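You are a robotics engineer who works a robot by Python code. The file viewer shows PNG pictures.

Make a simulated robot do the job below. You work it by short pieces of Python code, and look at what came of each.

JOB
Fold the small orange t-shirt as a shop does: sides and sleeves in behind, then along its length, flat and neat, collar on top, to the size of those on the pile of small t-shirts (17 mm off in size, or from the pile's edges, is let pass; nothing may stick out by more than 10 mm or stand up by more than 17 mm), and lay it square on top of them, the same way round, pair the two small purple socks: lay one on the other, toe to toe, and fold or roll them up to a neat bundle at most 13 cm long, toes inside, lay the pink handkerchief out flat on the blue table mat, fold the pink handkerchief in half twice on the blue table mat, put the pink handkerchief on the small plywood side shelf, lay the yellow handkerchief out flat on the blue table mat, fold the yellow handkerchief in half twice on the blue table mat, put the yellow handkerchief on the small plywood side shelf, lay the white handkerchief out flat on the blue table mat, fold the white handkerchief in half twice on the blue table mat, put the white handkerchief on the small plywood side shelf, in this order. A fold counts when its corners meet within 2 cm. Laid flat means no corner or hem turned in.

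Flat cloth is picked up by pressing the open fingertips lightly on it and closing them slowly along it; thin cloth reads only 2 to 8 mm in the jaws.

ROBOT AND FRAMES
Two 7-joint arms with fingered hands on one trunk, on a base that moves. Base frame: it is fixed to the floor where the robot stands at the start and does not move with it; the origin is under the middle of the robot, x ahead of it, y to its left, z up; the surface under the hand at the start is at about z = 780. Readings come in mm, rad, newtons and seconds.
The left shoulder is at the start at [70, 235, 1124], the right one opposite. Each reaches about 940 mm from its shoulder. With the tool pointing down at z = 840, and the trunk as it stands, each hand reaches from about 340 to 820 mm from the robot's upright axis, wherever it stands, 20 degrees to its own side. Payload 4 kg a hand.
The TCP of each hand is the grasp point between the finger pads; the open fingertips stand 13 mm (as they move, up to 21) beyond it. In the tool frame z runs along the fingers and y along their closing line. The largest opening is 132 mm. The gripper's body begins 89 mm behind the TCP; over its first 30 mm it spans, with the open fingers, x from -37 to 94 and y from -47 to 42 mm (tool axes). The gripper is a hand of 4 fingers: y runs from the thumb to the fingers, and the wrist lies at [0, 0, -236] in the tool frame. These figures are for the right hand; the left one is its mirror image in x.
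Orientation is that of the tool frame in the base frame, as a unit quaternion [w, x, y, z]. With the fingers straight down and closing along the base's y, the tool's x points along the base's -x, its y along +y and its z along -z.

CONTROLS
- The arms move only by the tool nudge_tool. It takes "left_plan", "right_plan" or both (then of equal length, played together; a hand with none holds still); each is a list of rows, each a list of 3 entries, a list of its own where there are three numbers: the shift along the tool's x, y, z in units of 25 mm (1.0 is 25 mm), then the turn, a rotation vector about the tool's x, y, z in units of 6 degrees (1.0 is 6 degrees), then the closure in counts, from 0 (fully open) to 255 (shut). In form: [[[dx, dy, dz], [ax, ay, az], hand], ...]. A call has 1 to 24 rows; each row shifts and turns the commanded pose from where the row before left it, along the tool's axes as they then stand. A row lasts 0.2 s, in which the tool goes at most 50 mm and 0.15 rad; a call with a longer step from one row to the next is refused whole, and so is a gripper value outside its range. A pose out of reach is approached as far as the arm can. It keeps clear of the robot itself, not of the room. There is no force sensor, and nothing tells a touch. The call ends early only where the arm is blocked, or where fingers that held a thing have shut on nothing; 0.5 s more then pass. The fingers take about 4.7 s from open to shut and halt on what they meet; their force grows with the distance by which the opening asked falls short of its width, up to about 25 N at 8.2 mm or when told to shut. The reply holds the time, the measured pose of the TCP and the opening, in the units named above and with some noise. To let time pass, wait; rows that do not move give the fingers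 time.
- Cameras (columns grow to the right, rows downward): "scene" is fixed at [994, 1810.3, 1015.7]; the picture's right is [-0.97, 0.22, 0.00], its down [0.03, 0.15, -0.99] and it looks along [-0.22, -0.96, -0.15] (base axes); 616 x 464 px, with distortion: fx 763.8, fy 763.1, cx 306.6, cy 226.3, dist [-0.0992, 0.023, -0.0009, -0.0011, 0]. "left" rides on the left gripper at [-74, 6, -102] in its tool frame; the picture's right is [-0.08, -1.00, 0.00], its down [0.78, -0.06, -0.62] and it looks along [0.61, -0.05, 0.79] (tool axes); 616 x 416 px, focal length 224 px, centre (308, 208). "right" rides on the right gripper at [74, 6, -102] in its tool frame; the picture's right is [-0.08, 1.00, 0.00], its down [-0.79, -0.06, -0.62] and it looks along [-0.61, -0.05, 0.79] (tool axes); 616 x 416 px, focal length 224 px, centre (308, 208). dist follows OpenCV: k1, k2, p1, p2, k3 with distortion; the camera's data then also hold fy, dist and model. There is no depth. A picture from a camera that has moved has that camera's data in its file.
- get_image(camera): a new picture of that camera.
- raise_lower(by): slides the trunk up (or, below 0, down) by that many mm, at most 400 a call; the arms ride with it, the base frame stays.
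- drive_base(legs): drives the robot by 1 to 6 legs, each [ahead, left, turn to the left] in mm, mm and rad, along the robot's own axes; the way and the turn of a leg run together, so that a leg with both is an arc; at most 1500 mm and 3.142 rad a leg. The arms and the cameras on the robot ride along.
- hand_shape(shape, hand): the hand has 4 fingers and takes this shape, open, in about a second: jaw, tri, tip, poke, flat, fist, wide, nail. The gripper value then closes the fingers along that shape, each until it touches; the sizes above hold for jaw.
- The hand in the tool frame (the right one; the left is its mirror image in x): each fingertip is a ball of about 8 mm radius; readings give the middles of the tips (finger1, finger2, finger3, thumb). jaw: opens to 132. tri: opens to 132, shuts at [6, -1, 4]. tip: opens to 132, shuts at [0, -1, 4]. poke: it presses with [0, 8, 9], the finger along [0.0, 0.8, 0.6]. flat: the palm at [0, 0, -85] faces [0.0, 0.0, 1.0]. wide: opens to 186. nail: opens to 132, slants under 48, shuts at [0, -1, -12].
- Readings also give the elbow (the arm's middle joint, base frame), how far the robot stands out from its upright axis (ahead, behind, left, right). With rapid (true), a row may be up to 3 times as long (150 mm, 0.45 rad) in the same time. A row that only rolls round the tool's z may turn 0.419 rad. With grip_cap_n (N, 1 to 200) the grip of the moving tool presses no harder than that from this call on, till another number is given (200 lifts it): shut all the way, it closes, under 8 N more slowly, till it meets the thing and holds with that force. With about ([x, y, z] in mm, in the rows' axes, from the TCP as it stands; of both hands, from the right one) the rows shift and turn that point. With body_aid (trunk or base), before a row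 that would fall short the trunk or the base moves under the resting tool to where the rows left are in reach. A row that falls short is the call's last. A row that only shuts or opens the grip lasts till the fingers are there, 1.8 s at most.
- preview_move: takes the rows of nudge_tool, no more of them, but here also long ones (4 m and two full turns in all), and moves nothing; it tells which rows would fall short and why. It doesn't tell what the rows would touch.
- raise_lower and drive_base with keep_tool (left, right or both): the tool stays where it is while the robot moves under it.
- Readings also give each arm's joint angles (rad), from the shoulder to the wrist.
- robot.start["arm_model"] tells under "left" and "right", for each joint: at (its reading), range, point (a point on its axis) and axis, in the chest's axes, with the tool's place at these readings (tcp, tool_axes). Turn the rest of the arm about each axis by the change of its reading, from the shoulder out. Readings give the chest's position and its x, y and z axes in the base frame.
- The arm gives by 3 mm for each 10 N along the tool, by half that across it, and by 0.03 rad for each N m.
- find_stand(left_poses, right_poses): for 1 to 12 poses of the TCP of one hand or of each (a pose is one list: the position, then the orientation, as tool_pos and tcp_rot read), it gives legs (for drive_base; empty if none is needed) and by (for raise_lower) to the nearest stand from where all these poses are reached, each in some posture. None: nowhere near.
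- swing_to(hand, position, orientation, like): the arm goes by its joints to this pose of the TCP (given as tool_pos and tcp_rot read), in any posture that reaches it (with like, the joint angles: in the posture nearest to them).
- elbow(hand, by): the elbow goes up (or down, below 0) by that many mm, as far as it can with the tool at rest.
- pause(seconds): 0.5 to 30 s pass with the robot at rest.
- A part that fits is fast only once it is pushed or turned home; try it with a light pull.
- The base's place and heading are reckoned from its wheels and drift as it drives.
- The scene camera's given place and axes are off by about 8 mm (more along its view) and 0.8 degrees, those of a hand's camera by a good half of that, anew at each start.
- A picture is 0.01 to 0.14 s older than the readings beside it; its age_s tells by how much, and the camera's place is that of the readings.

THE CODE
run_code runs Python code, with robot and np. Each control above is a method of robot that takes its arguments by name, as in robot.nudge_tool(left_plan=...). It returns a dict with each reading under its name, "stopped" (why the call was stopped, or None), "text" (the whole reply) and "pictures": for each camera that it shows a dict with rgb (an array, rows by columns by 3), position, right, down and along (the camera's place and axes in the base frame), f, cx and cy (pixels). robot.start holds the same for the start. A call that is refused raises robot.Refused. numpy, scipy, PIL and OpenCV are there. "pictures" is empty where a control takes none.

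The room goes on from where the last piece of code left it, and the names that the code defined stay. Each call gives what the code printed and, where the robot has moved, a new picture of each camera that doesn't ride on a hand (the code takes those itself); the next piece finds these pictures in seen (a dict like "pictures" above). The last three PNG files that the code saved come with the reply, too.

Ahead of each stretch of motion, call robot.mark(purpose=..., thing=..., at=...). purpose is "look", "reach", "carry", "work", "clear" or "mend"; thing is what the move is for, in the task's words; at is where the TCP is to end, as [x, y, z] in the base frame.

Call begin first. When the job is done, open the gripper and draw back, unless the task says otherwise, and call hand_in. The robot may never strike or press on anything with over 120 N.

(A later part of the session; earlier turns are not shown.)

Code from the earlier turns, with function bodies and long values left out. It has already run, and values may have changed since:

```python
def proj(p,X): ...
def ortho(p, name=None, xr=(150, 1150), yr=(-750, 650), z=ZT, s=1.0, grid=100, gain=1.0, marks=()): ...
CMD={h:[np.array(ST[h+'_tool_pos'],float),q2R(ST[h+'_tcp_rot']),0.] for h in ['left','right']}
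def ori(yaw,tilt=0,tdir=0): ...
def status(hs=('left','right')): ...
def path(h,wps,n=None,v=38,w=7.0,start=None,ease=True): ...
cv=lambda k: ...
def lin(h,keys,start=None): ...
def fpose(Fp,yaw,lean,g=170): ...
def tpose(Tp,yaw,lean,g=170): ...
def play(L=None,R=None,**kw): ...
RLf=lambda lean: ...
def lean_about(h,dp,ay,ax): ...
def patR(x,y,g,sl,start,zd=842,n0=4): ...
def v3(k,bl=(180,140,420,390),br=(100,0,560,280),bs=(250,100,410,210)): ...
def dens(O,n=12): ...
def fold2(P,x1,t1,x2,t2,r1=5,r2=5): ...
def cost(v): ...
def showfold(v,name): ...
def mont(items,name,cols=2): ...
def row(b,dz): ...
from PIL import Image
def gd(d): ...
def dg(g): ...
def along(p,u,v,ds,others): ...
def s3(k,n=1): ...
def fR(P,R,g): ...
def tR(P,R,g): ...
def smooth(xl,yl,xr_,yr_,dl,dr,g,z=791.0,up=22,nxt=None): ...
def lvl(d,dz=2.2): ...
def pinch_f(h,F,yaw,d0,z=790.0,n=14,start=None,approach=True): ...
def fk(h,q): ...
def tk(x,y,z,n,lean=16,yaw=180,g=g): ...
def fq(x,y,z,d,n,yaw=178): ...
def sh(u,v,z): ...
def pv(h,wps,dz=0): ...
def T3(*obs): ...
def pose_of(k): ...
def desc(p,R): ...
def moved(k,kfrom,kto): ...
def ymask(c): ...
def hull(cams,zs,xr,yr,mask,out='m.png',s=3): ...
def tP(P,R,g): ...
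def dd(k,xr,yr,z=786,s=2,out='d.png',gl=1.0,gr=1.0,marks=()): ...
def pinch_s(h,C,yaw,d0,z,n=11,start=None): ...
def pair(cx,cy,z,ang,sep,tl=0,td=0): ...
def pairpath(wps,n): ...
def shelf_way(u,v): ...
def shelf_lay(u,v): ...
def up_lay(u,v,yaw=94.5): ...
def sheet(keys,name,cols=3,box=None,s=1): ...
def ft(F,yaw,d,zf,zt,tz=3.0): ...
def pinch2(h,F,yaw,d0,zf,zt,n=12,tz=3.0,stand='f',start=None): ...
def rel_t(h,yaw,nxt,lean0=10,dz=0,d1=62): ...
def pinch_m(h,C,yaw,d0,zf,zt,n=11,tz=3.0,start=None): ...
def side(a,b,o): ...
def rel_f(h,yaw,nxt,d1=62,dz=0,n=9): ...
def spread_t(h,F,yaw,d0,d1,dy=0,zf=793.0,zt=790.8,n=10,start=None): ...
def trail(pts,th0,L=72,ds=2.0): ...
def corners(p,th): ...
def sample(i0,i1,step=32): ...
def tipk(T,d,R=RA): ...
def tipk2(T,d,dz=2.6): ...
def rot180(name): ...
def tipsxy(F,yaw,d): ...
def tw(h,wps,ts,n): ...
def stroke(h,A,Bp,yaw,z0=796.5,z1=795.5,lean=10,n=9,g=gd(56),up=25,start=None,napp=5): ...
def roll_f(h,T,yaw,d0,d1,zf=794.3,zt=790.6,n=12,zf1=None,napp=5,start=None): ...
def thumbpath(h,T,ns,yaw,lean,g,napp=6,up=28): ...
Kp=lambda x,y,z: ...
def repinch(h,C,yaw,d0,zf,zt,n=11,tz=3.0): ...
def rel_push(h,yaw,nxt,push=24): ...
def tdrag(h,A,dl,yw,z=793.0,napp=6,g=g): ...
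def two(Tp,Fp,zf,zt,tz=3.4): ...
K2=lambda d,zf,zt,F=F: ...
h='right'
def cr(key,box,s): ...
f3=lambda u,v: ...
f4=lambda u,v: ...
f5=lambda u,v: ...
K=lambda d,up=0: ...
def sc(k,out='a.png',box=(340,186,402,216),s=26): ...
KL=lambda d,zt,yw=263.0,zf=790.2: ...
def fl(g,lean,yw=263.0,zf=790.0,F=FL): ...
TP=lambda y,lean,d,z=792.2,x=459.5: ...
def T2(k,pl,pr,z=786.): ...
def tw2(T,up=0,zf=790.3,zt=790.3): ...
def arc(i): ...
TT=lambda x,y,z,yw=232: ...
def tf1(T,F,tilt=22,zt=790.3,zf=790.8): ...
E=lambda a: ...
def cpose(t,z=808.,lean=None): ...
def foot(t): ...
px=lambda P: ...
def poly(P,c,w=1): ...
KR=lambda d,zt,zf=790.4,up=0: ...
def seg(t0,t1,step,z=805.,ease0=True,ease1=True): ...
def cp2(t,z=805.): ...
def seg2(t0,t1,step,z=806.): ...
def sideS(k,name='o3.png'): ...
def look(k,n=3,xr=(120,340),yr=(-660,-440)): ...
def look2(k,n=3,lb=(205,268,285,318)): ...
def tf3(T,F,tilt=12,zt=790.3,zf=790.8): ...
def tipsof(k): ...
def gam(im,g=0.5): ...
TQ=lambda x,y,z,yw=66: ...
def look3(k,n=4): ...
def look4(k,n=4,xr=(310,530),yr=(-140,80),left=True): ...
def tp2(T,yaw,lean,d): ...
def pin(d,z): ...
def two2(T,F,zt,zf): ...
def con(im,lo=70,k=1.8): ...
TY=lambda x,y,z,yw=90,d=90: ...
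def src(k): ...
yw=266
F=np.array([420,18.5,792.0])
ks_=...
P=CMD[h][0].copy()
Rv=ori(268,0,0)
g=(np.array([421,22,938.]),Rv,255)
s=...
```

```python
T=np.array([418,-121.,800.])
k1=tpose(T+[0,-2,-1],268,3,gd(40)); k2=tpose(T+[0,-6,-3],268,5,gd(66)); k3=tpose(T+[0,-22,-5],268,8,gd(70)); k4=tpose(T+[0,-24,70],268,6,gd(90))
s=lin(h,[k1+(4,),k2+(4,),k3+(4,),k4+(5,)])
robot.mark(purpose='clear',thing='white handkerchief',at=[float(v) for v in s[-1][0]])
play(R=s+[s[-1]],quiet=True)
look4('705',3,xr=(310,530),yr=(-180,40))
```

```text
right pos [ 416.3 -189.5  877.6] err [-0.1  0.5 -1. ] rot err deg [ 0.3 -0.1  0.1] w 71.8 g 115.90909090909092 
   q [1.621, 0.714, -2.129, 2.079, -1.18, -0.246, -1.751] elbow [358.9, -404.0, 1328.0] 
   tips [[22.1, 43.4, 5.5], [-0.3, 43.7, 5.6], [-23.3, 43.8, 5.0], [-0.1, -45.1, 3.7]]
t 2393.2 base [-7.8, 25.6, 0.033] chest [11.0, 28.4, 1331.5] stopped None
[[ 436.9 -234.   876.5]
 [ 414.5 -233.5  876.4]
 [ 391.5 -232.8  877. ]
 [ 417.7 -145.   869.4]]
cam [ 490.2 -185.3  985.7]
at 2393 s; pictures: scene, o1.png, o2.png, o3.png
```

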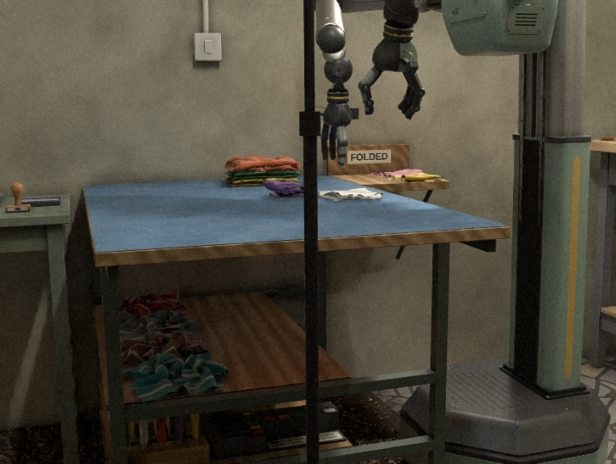

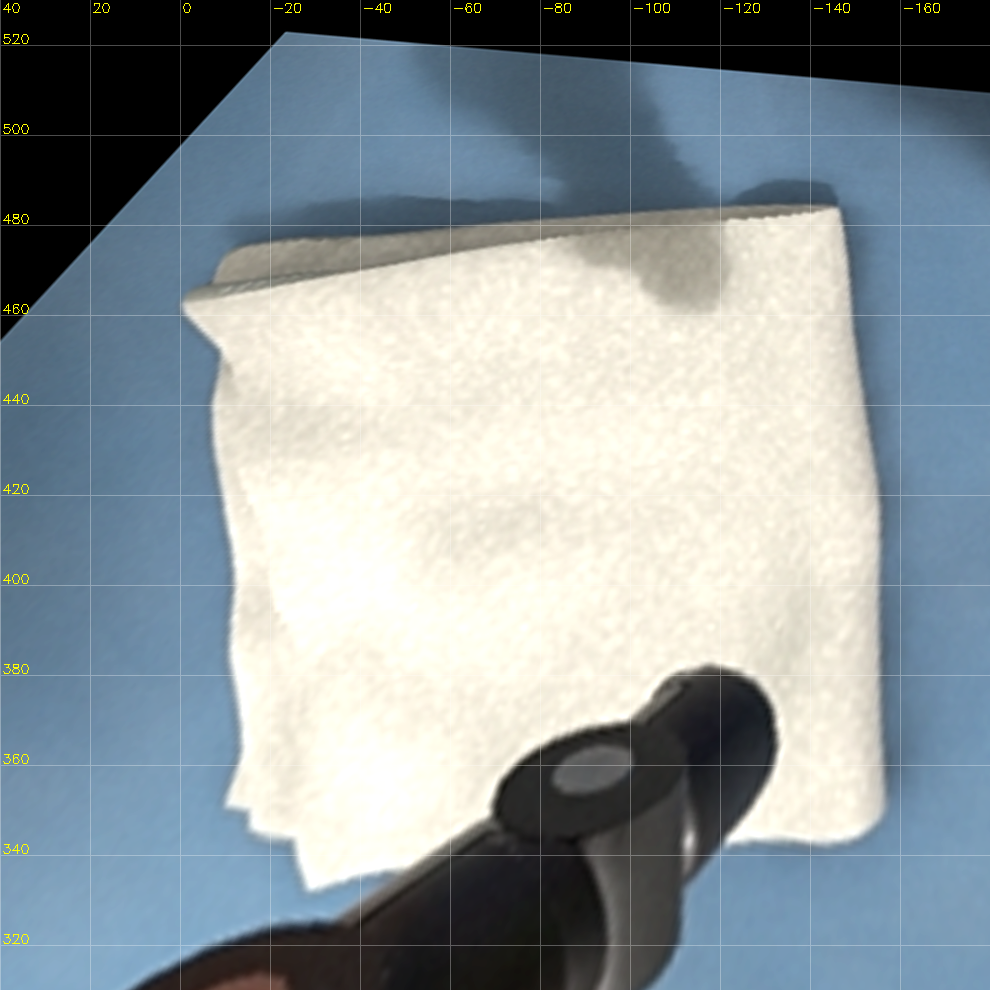

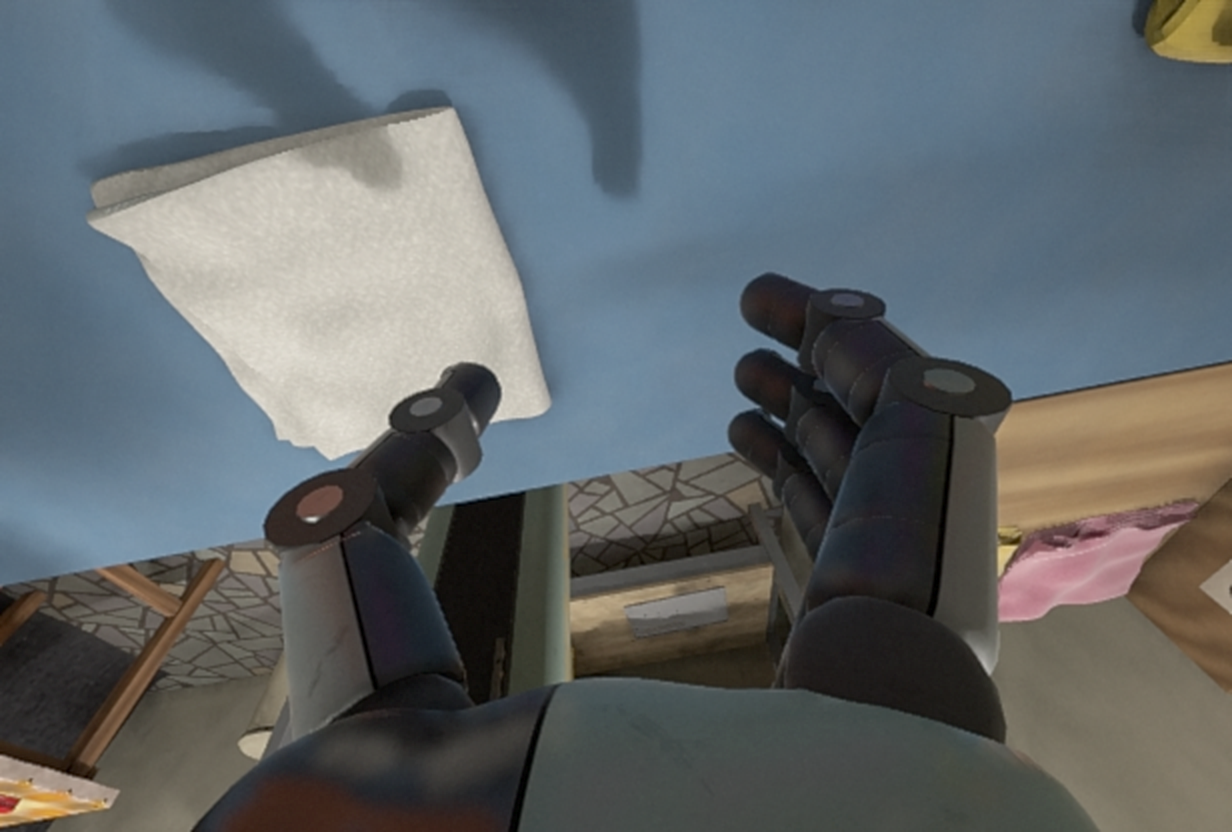

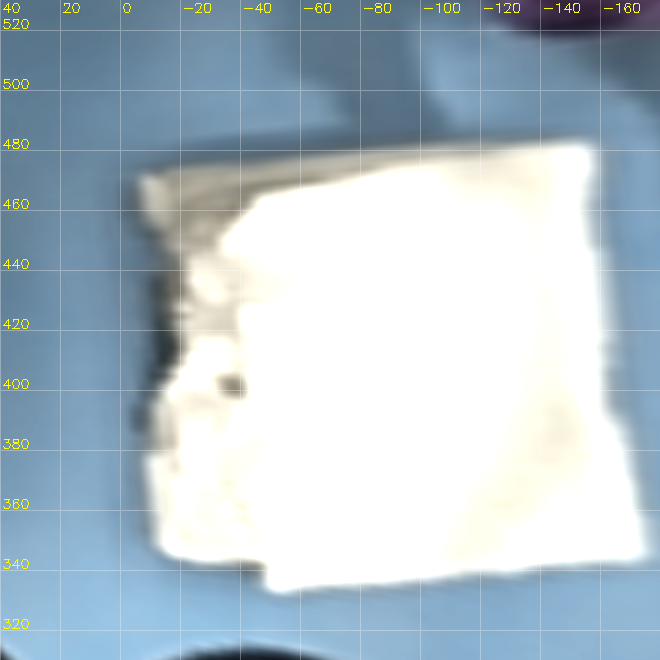

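```python
kh=two2((440,-38),(362,-70),820,820); k1=two2((440,-38),(362,-70),791.5,791.3); k2=two2((449,-35),(369,-52),791.5,791.3); k3=(k2[0]+[0,0,26],k2[1],k2[2])
kv=(np.array([404,-62,866.]),ori(180,0,0),gd(120))
s=path(h,[kh],v=32,w=8)+lin(h,[k1+(4,),k1+(1,),k2+(6,),k2+(1,),k3+(3,)],start=kh)+lin(h,[kv+(4,),kv+(2,)],start=k3)
robot.mark(purpose='mend',thing='white handkerchief',at=[float(v) for v in k2[0]])
play(R=s,quiet=True)
look4('706',4,xr=(310,530),yr=(-180,40))
```

```text
right pos [404.3 -61.5 865.2] err [ 0.3  0.5 -0.8] rot err deg [0.2 0.2 0.3] w 98.7 g 57.95454545454546 
   q [1.419, 0.487, -1.897, 1.993, -1.253, -0.291, -0.059] elbow [391.9, -331.1, 1272.1] 
   tips [[23.2, 57.6, 5.4], [-0.6, 58.7, 5.1], [-22.7, 57.7, 5.6], [-0.3, -60.4, 4.1]]
t 2400.8 base [-7.7, 25.6, 0.033] chest [11.2, 28.7, 1331.4] stopped None
[[346.8 -85.  859.9]
 [345.6 -61.2 860.4]
 [346.4 -39.1 859.9]
 [464.7 -60.8 860.8]]
cam [ 399.5 -136.7  972.8]
at 2401 s; pictures: scene, o1.png, o2.png, o3.png
```

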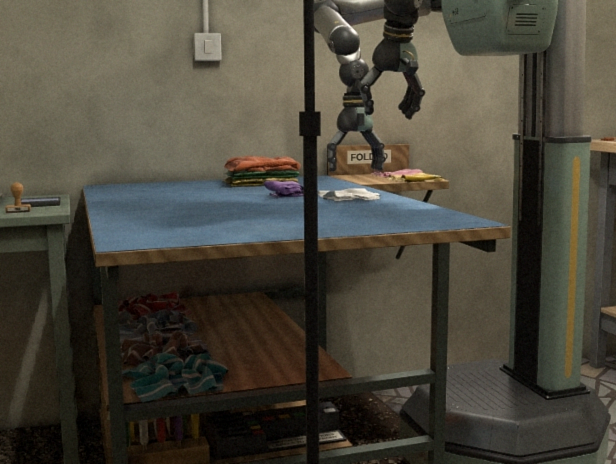

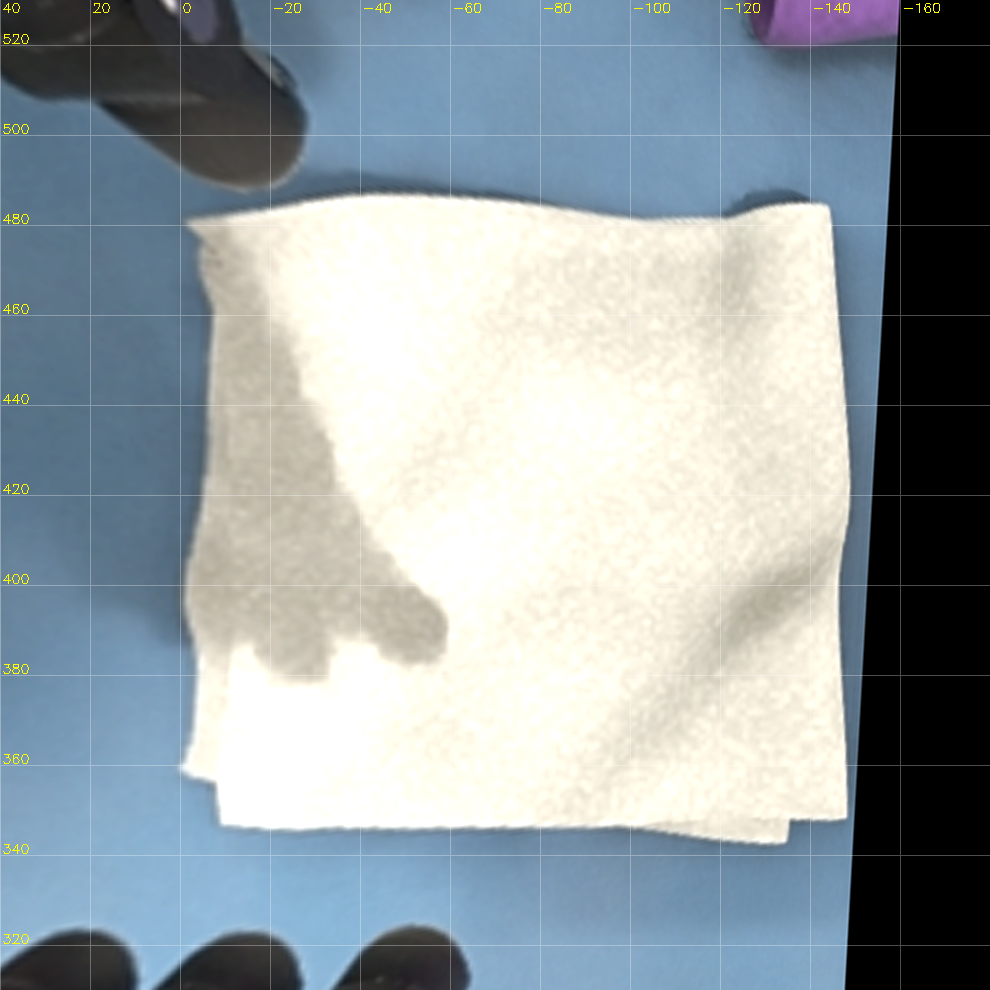

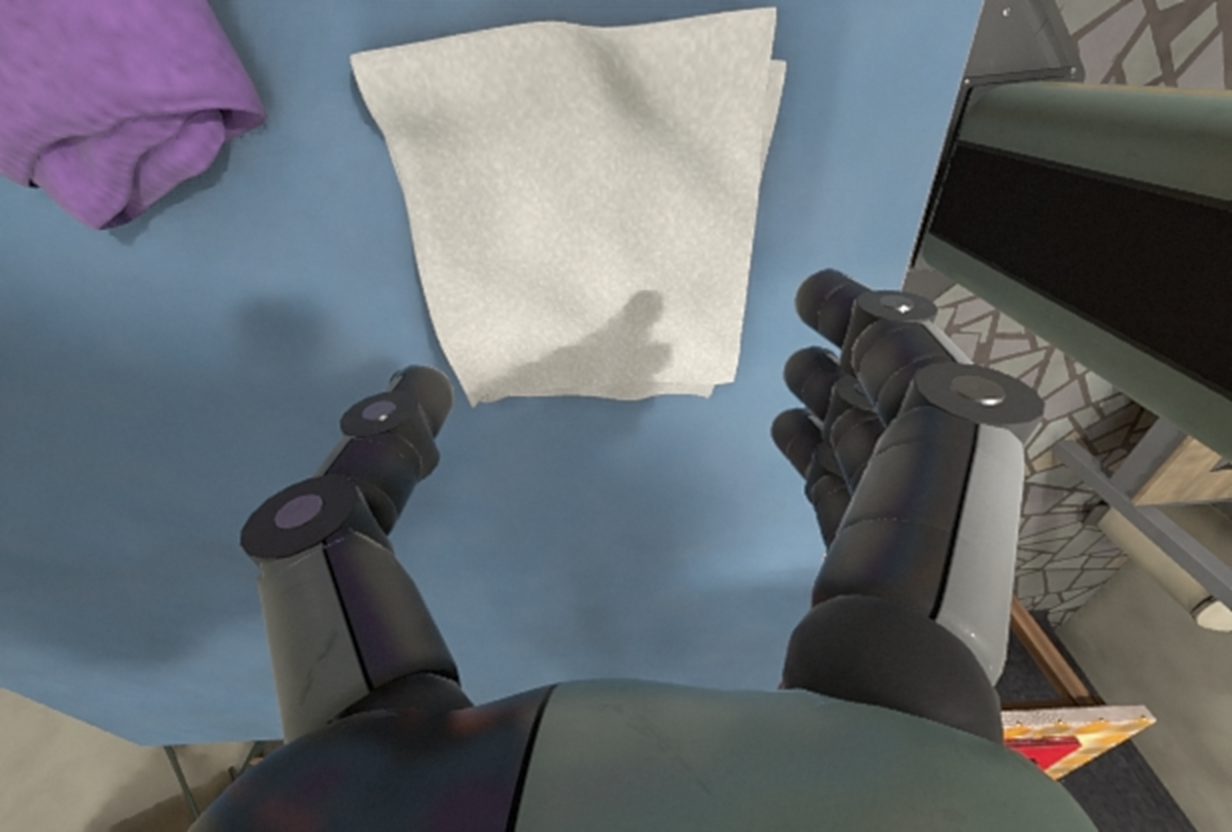

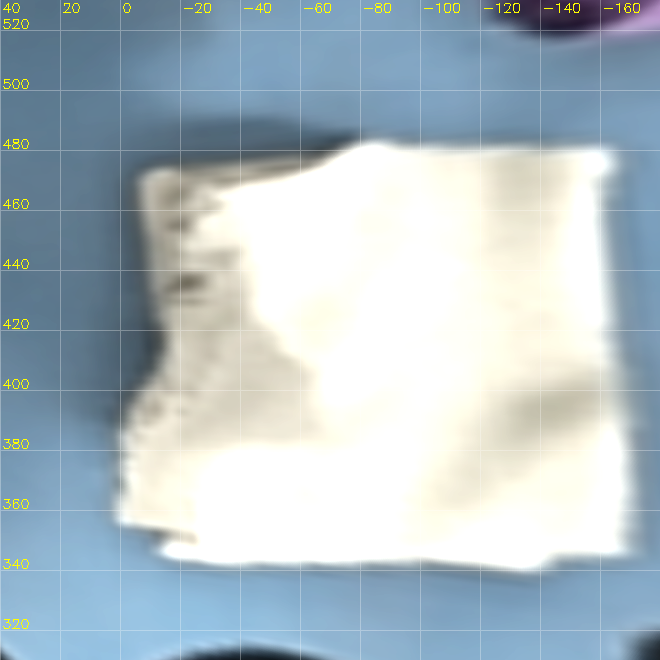

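```python
s3('707',16)
for k,nm,hw,sc in (('L707','o1.png',24,20),('R707','o2.png',26,18),('S707','o3.png',22,22)):
    u,v=proj(cv(k),[358,-15,787]); u=int(u);v=int(v); print(k,u,v,cv(k)['position'])
    im=gam(cr(k,(u-hw,v-hw,u+hw,v+hw),sc),1.8)
    im.save(nm)
    for X in ([348,-13,792],[357,-2,786],[352,-12,785],[346,-20,783]): print('  ',X,np.round((proj(cv(k),X)-[u-hw,v-hw]+0.5)*sc))
```

```text
L707 263 187 [ 438.9  403.7 1079.3]
   [348, -13, 792] [399. 512.]
   [357, -2, 786] [476. 415.]
   [352, -12, 785] [442. 458.]
   [346, -20, 783] [400. 482.]
R707 355 186 [ 399.5 -136.7  972.8]
   [348, -13, 792] [692. 560.]
   [357, -2, 786] [489. 671.]
   [352, -12, 785] [590. 508.]
   [346, -20, 783] [707. 359.]
S707 378 196 [ 991.3 1818.1 1022.2]
   [348, -13, 792] [589. 466.]
   [357, -2, 786] [546. 532.]
   [352, -12, 785] [559. 529.]
   [346, -20, 783] [585. 536.]
at 2401 s; pictures: o1.png, o2.png, o3.png
```

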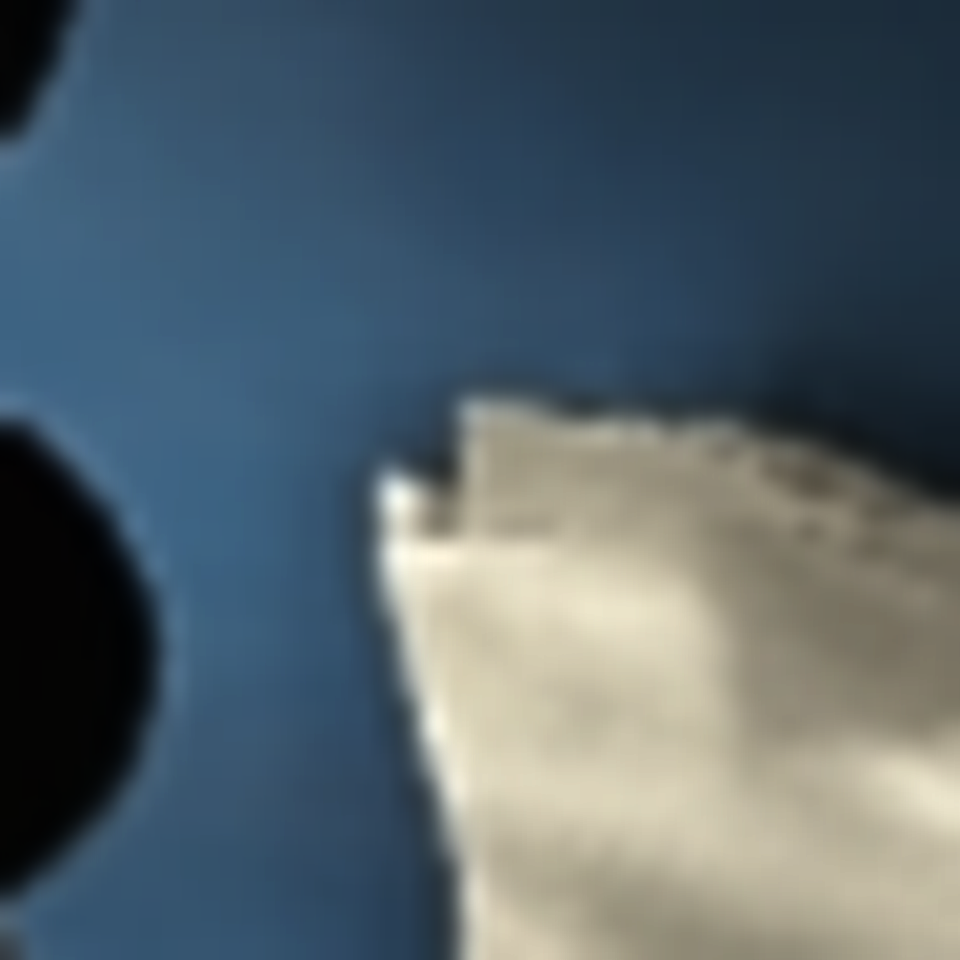

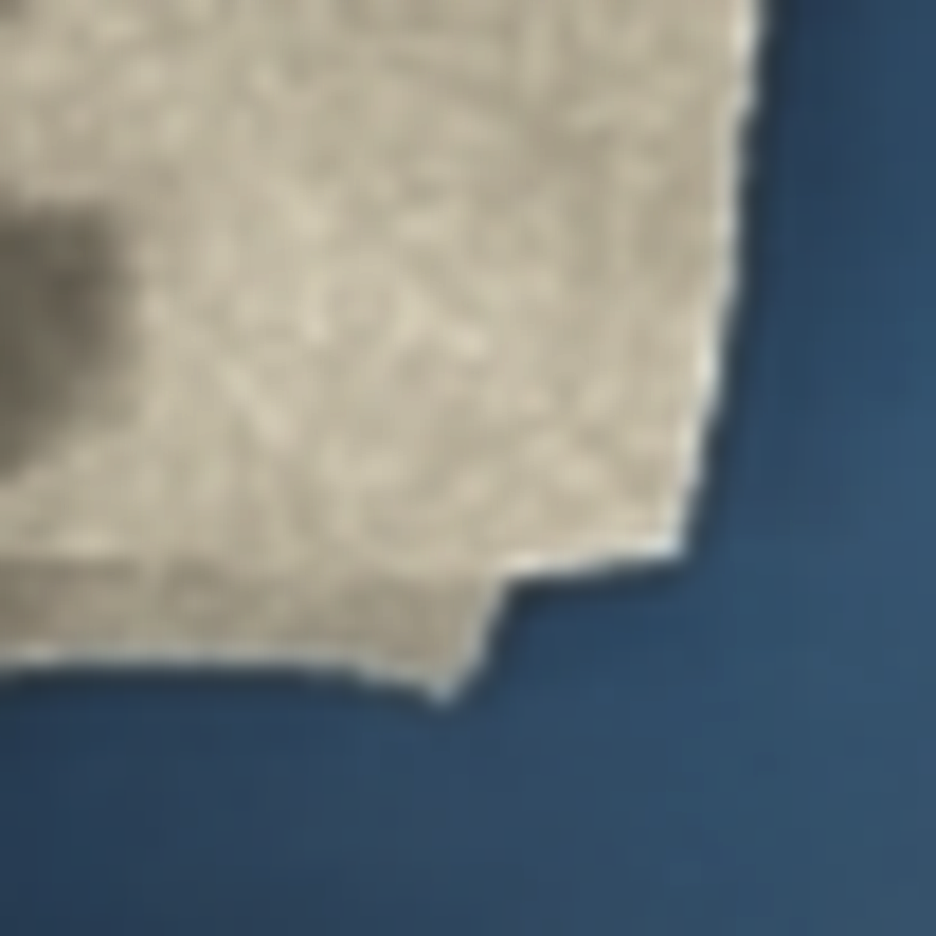

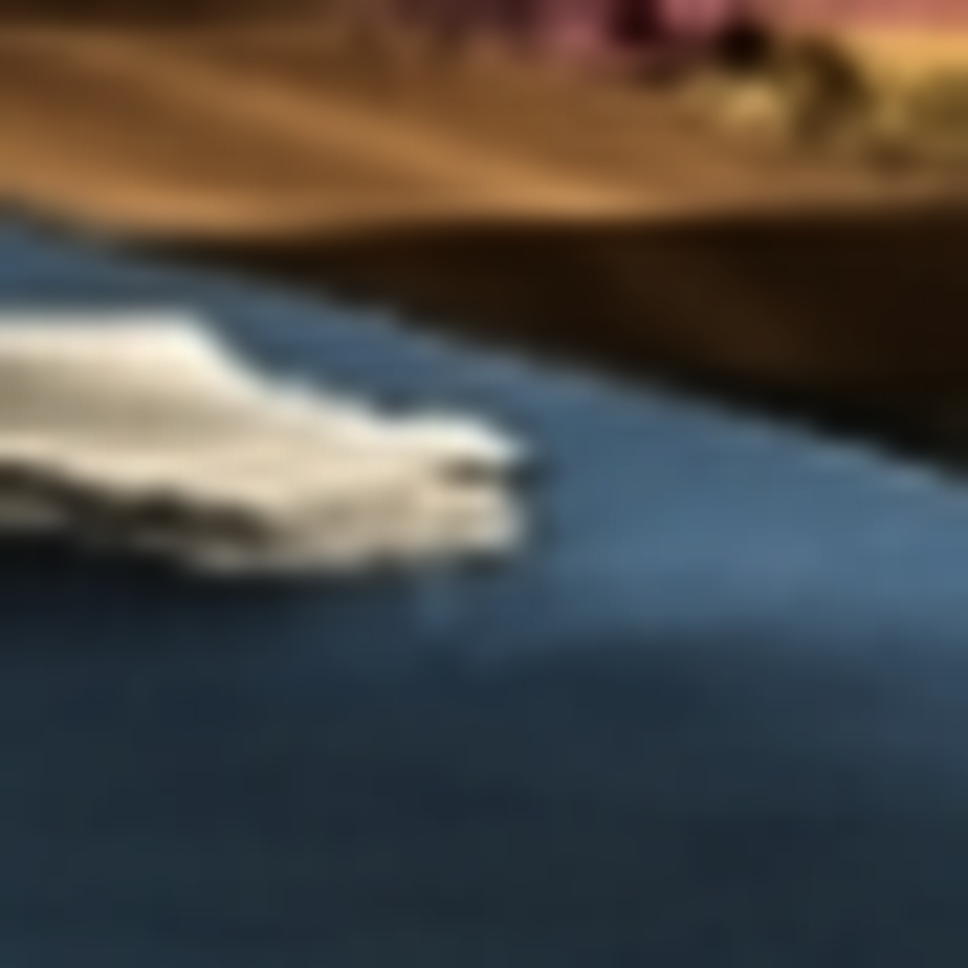

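```python
f0=fpose((367,-30,815),180,10,gd(100)); f1=fpose((367,-30,790.8),180,10,gd(100)); f2=fpose((360,-43,790.8),180,10,gd(100)); f3=fpose((360,-43,815),180,10,gd(100))
kv=(np.array([400,-62,850.]),ori(180,0,0),gd(120))
s=lin(h,[f0+(4,),f1+(4,),f1+(1,),f2+(6,),f2+(1,),f3+(3,),kv+(3,),kv+(2,)])
robot.mark(purpose='mend',thing='white handkerchief',at=[float(v) for v in f2[0]])
play(R=s,quiet=True)
def look5(k,P=(355,-15,787),n=10,xr=(310,530),yr=(-180,40)):
    status(('right',)); s3(k,n)
    ortho(cv('R'+k),'o1.png',z=786,xr=xr,yr=yr,s=4.5,grid=20,gain=1.05); print('cam',cv('R'+k)['position'])
    o=Image.new('RGB',(1440,720))
    for j,(c,hw) in enumerate((('R',36),('L',24))):
        u,v=proj(cv(c+k),P); u=int(u);v=int(v); o.paste(gam(cr(c+k,(u-hw,v-hw,u+hw,v+hw),360//hw),1.6),(720*j,0))
    o.save('o2.png')
    ortho(cv('L'+k),'o3.png',z=784,xr=(P[0]-40,P[0]+40),yr=(P[1]-50,P[1]+30),s=9,grid=10,gain=0.9)
look5('708')
```

```text
right pos [400.3 -61.2 849.3] err [ 0.3  0.8 -0.7] rot err deg [ 0.1 -0.1  0.3] w 101.5 g 57.95454545454546 
   q [1.395, 0.476, -1.922, 1.977, -1.225, -0.326, -0.072] elbow [391.0, -328.1, 1262.8] 
   tips [[23.2, 59.6, 6.2], [-0.6, 58.7, 5.1], [-23.2, 59.8, 4.8], [-0.3, -60.4, 4.1]]
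t 2405.9 base [-7.8, 25.6, 0.033] chest [11.1, 28.9, 1331.2] stopped None
cam [ 394.9 -136.1  957.1]
at 2406 s; pictures: scene, o1.png, o2.png, o3.png
```

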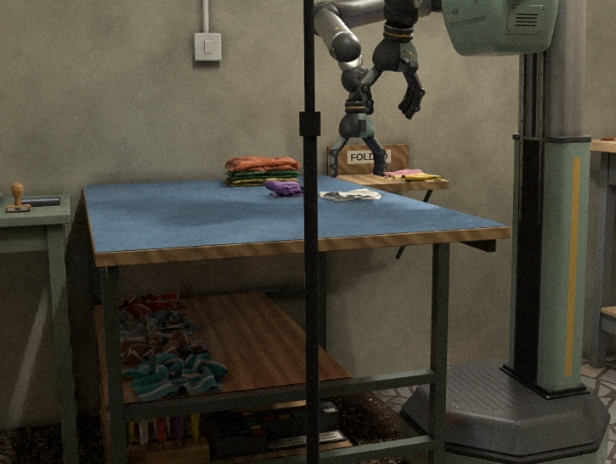

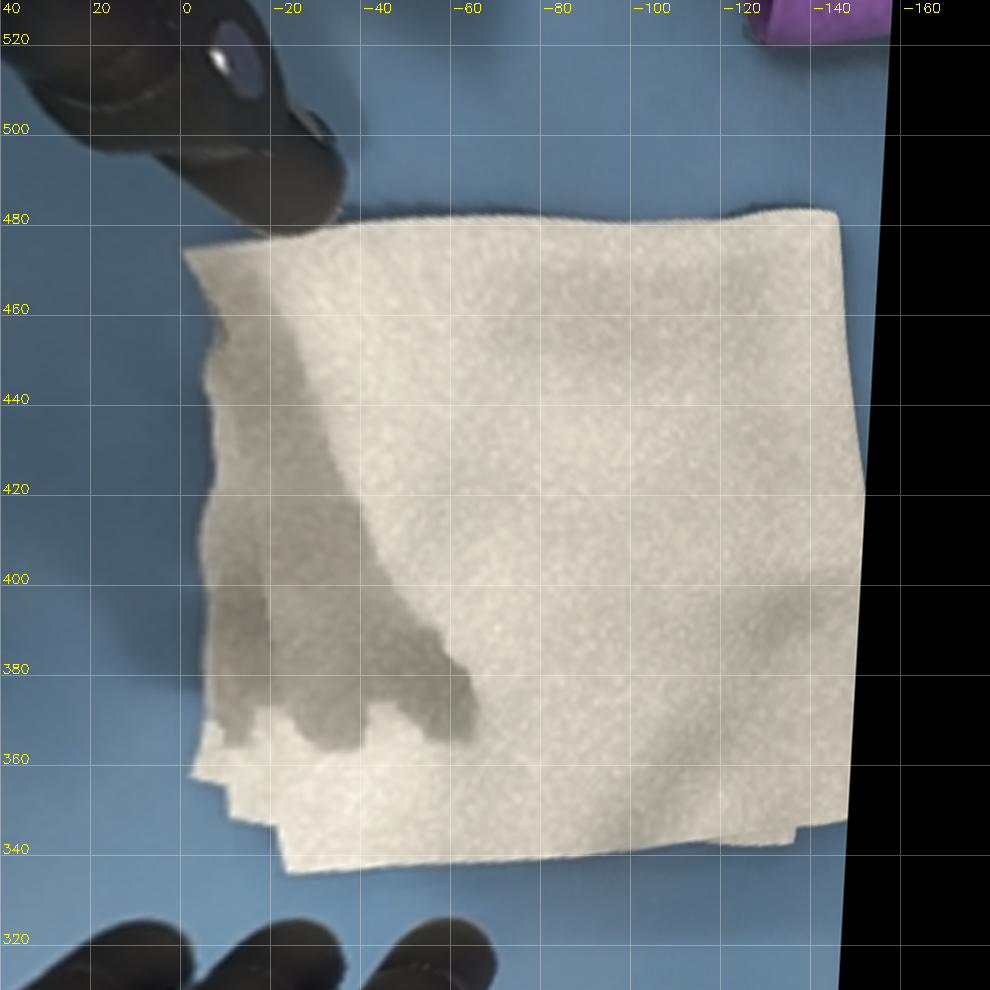

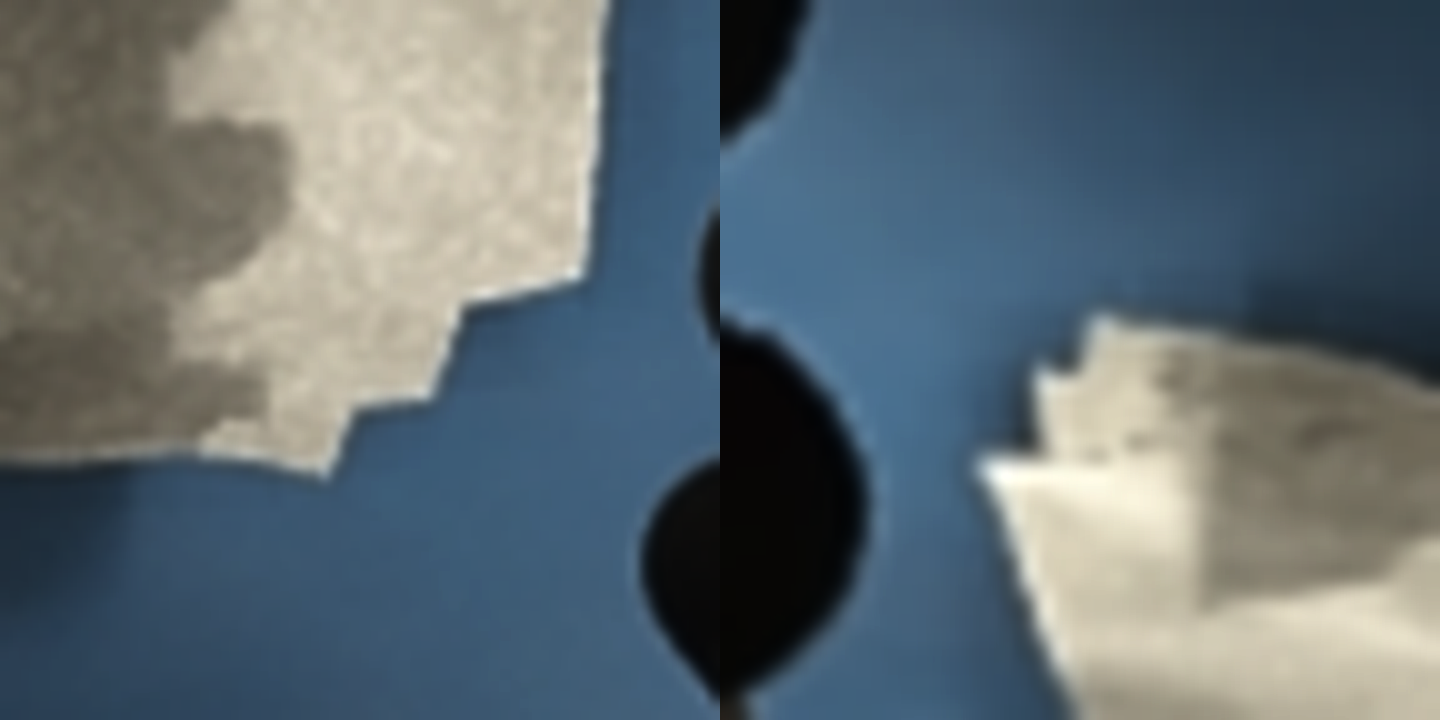

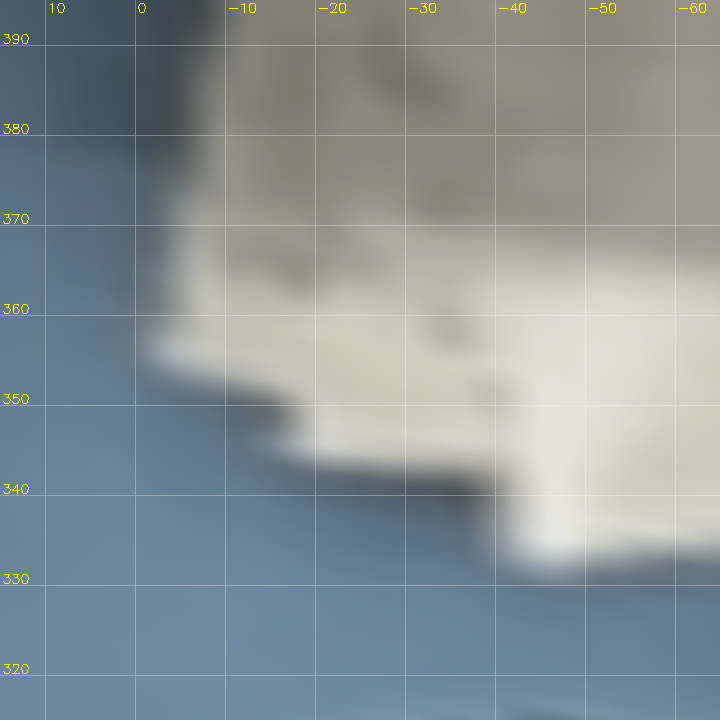

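```python
a0=TY(373,-5,812,175,80); a1=TY(373,-5,788.5,175,80); a2=TY(364,-11,788.5,175,80); a3=TY(364,-11,814,175,80)
b0=TY(347,-46,812,175,80); b1=TY(347,-46,790,175,80); b2=TY(355,-27,790,175,80); b3=TY(355,-27,815,175,80)
kv=(np.array([385,-62,850.]),ori(170,0,0),gd(120))
s=path(h,[a0],v=28)+lin(h,[a1+(4,),a1+(1,),a2+(5,),a2+(1,),a3+(3,),b0+(2,),b1+(4,),b1+(1,),b2+(6,),b2+(1,),b3+(3,),kv+(4,),kv+(2,)],start=a0)
robot.mark(purpose='mend',thing='white handkerchief',at=[float(v) for v in b2[0]])
play(R=s,quiet=True)
look5('709')
```

```text
right pos [383.9 -62.  849.3] err [-1.1  0.  -0.7] rot err deg [0.2 0.1 0. ] w 101.5 g 57.95454545454546 
   q [1.356, 0.494, -1.887, 2.019, -1.262, -0.363, 0.138] elbow [387.1, -333.9, 1251.8] 
   tips [[23.1, 58.8, 6.7], [0.0, 57.0, 6.0], [-23.4, 57.4, 6.3], [0.2, -59.9, 3.9]]
t 2415.2 base [-7.8, 25.6, 0.033] chest [11.0, 28.9, 1330.8] stopped None
cam [ 365.7 -135.2  956.8]
at 2415 s; pictures: scene, o1.png, o2.png, o3.png
```

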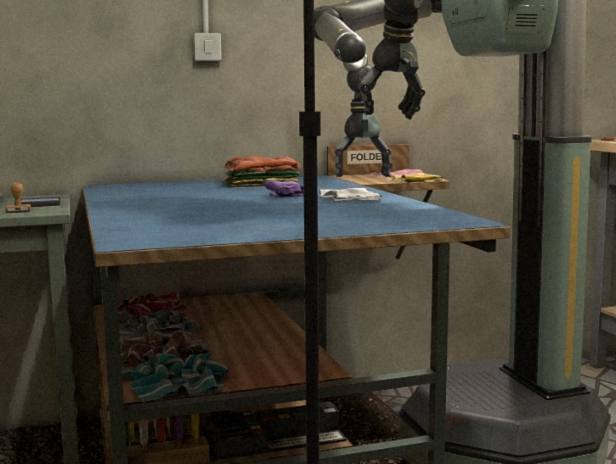

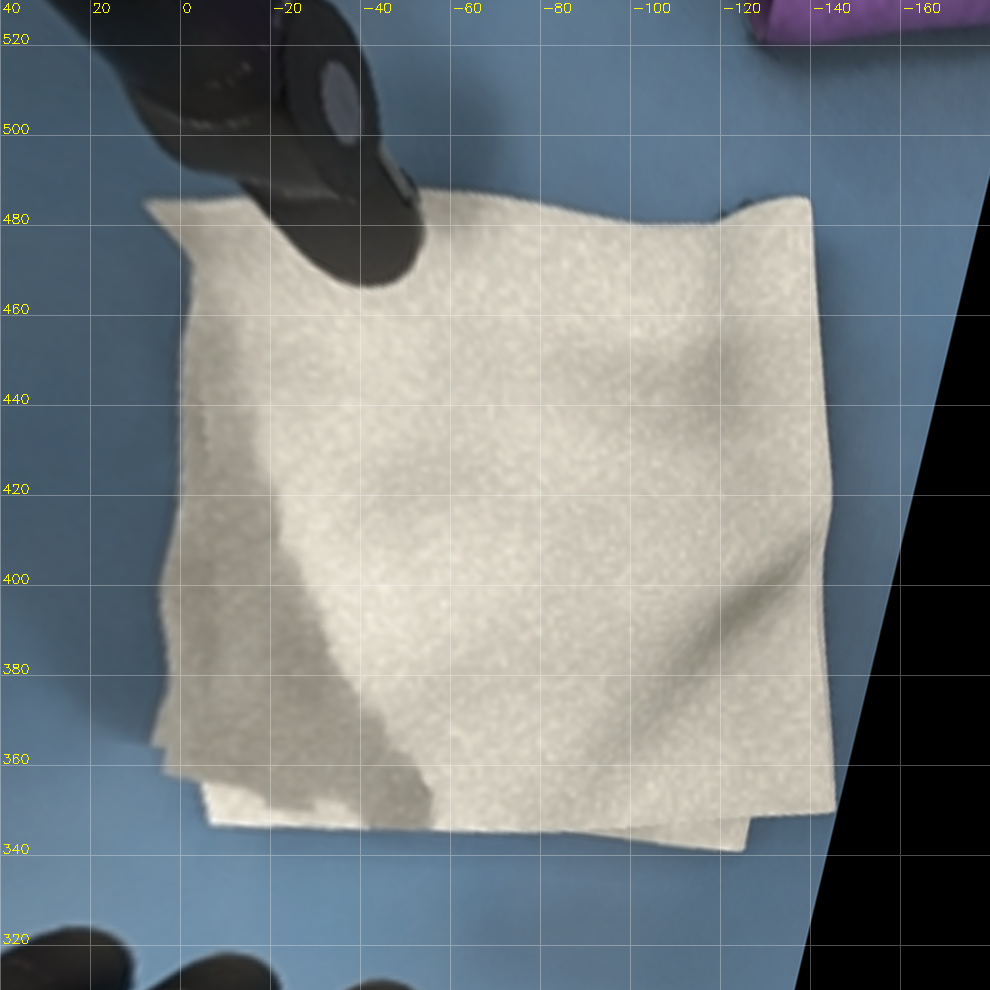

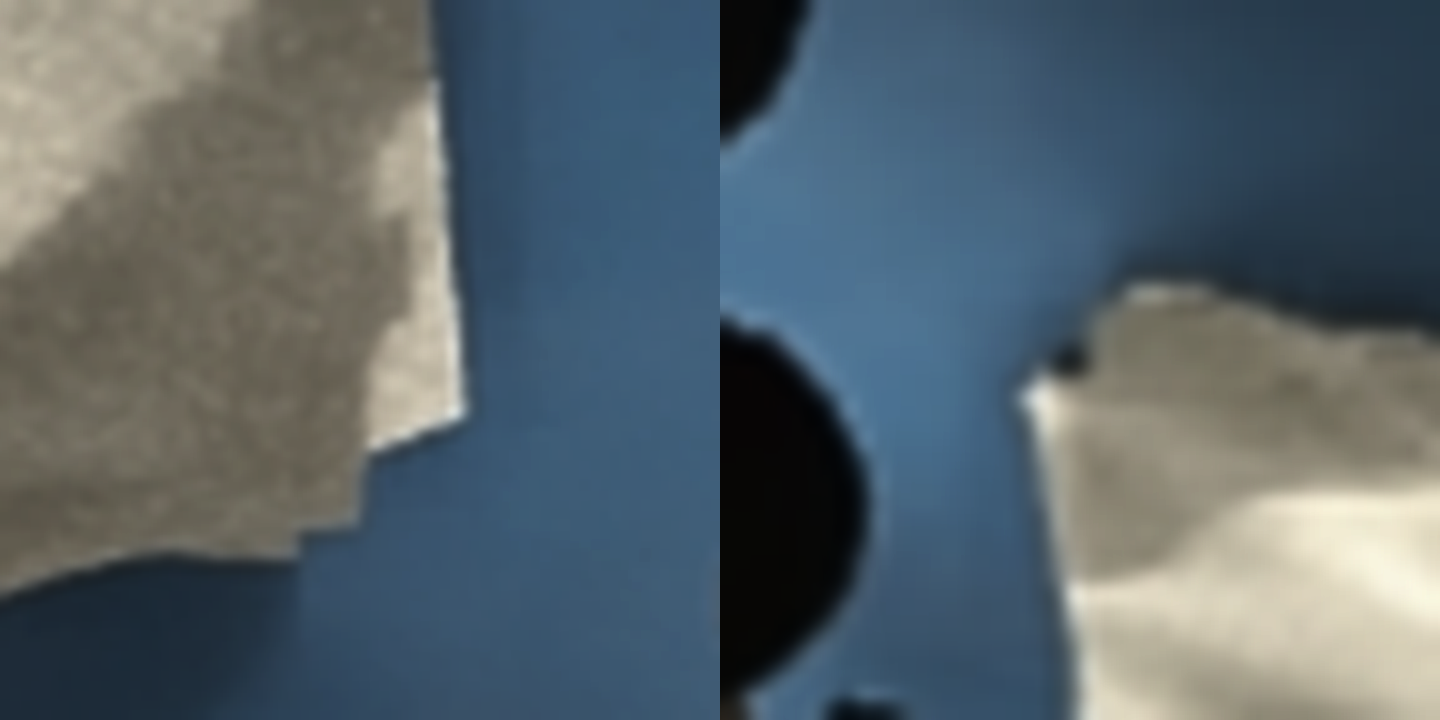

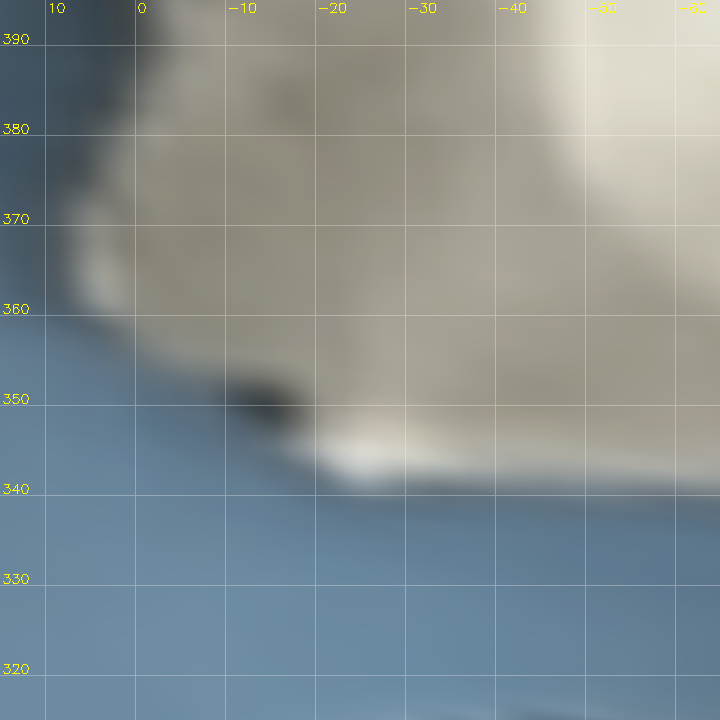

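```python
Tp=(342.5,-113)
kh=two2(Tp,(375,-44),818,822); k1=two2(Tp,(375,-44),787.3,792.3); k2=two2(Tp,(385,-32),787.3,792.3); k3=two2(Tp,(385,-32),815,825)
kv=(np.array([385,-62,850.]),ori(110,0,0),gd(120))
s=path(h,[kh],v=28,w=8)+lin(h,[k1+(5,),k1+(1,),k2+(6,),k2+(2,),k3+(3,),kv+(6,),kv+(2,)],start=kh)
robot.mark(purpose='mend',thing='white handkerchief',at=[float(v) for v in k2[0]])
play(R=s,quiet=True)
look5('710')
```

```text
right pos [384.1 -61.9 848.5] err [-0.9  0.1 -1.5] rot err deg [0.2 0.2 0.5] w 100.8 g 57.95454545454546 
   q [1.386, 0.482, -1.927, 2.018, -1.23, -0.347, 1.185] elbow [390.0, -330.0, 1259.9] 
   tips [[23.4, 59.3, 4.6], [-0.1, 59.3, 4.9], [-22.8, 58.9, 5.3], [0.8, -60.3, 3.1]]
t 2424.2 base [-7.8, 25.6, 0.033] chest [11.1, 28.7, 1331.4] stopped None
cam [311.7 -84.5 956.5]
at 2424 s; pictures: scene, o1.png, o2.png, o3.png
```

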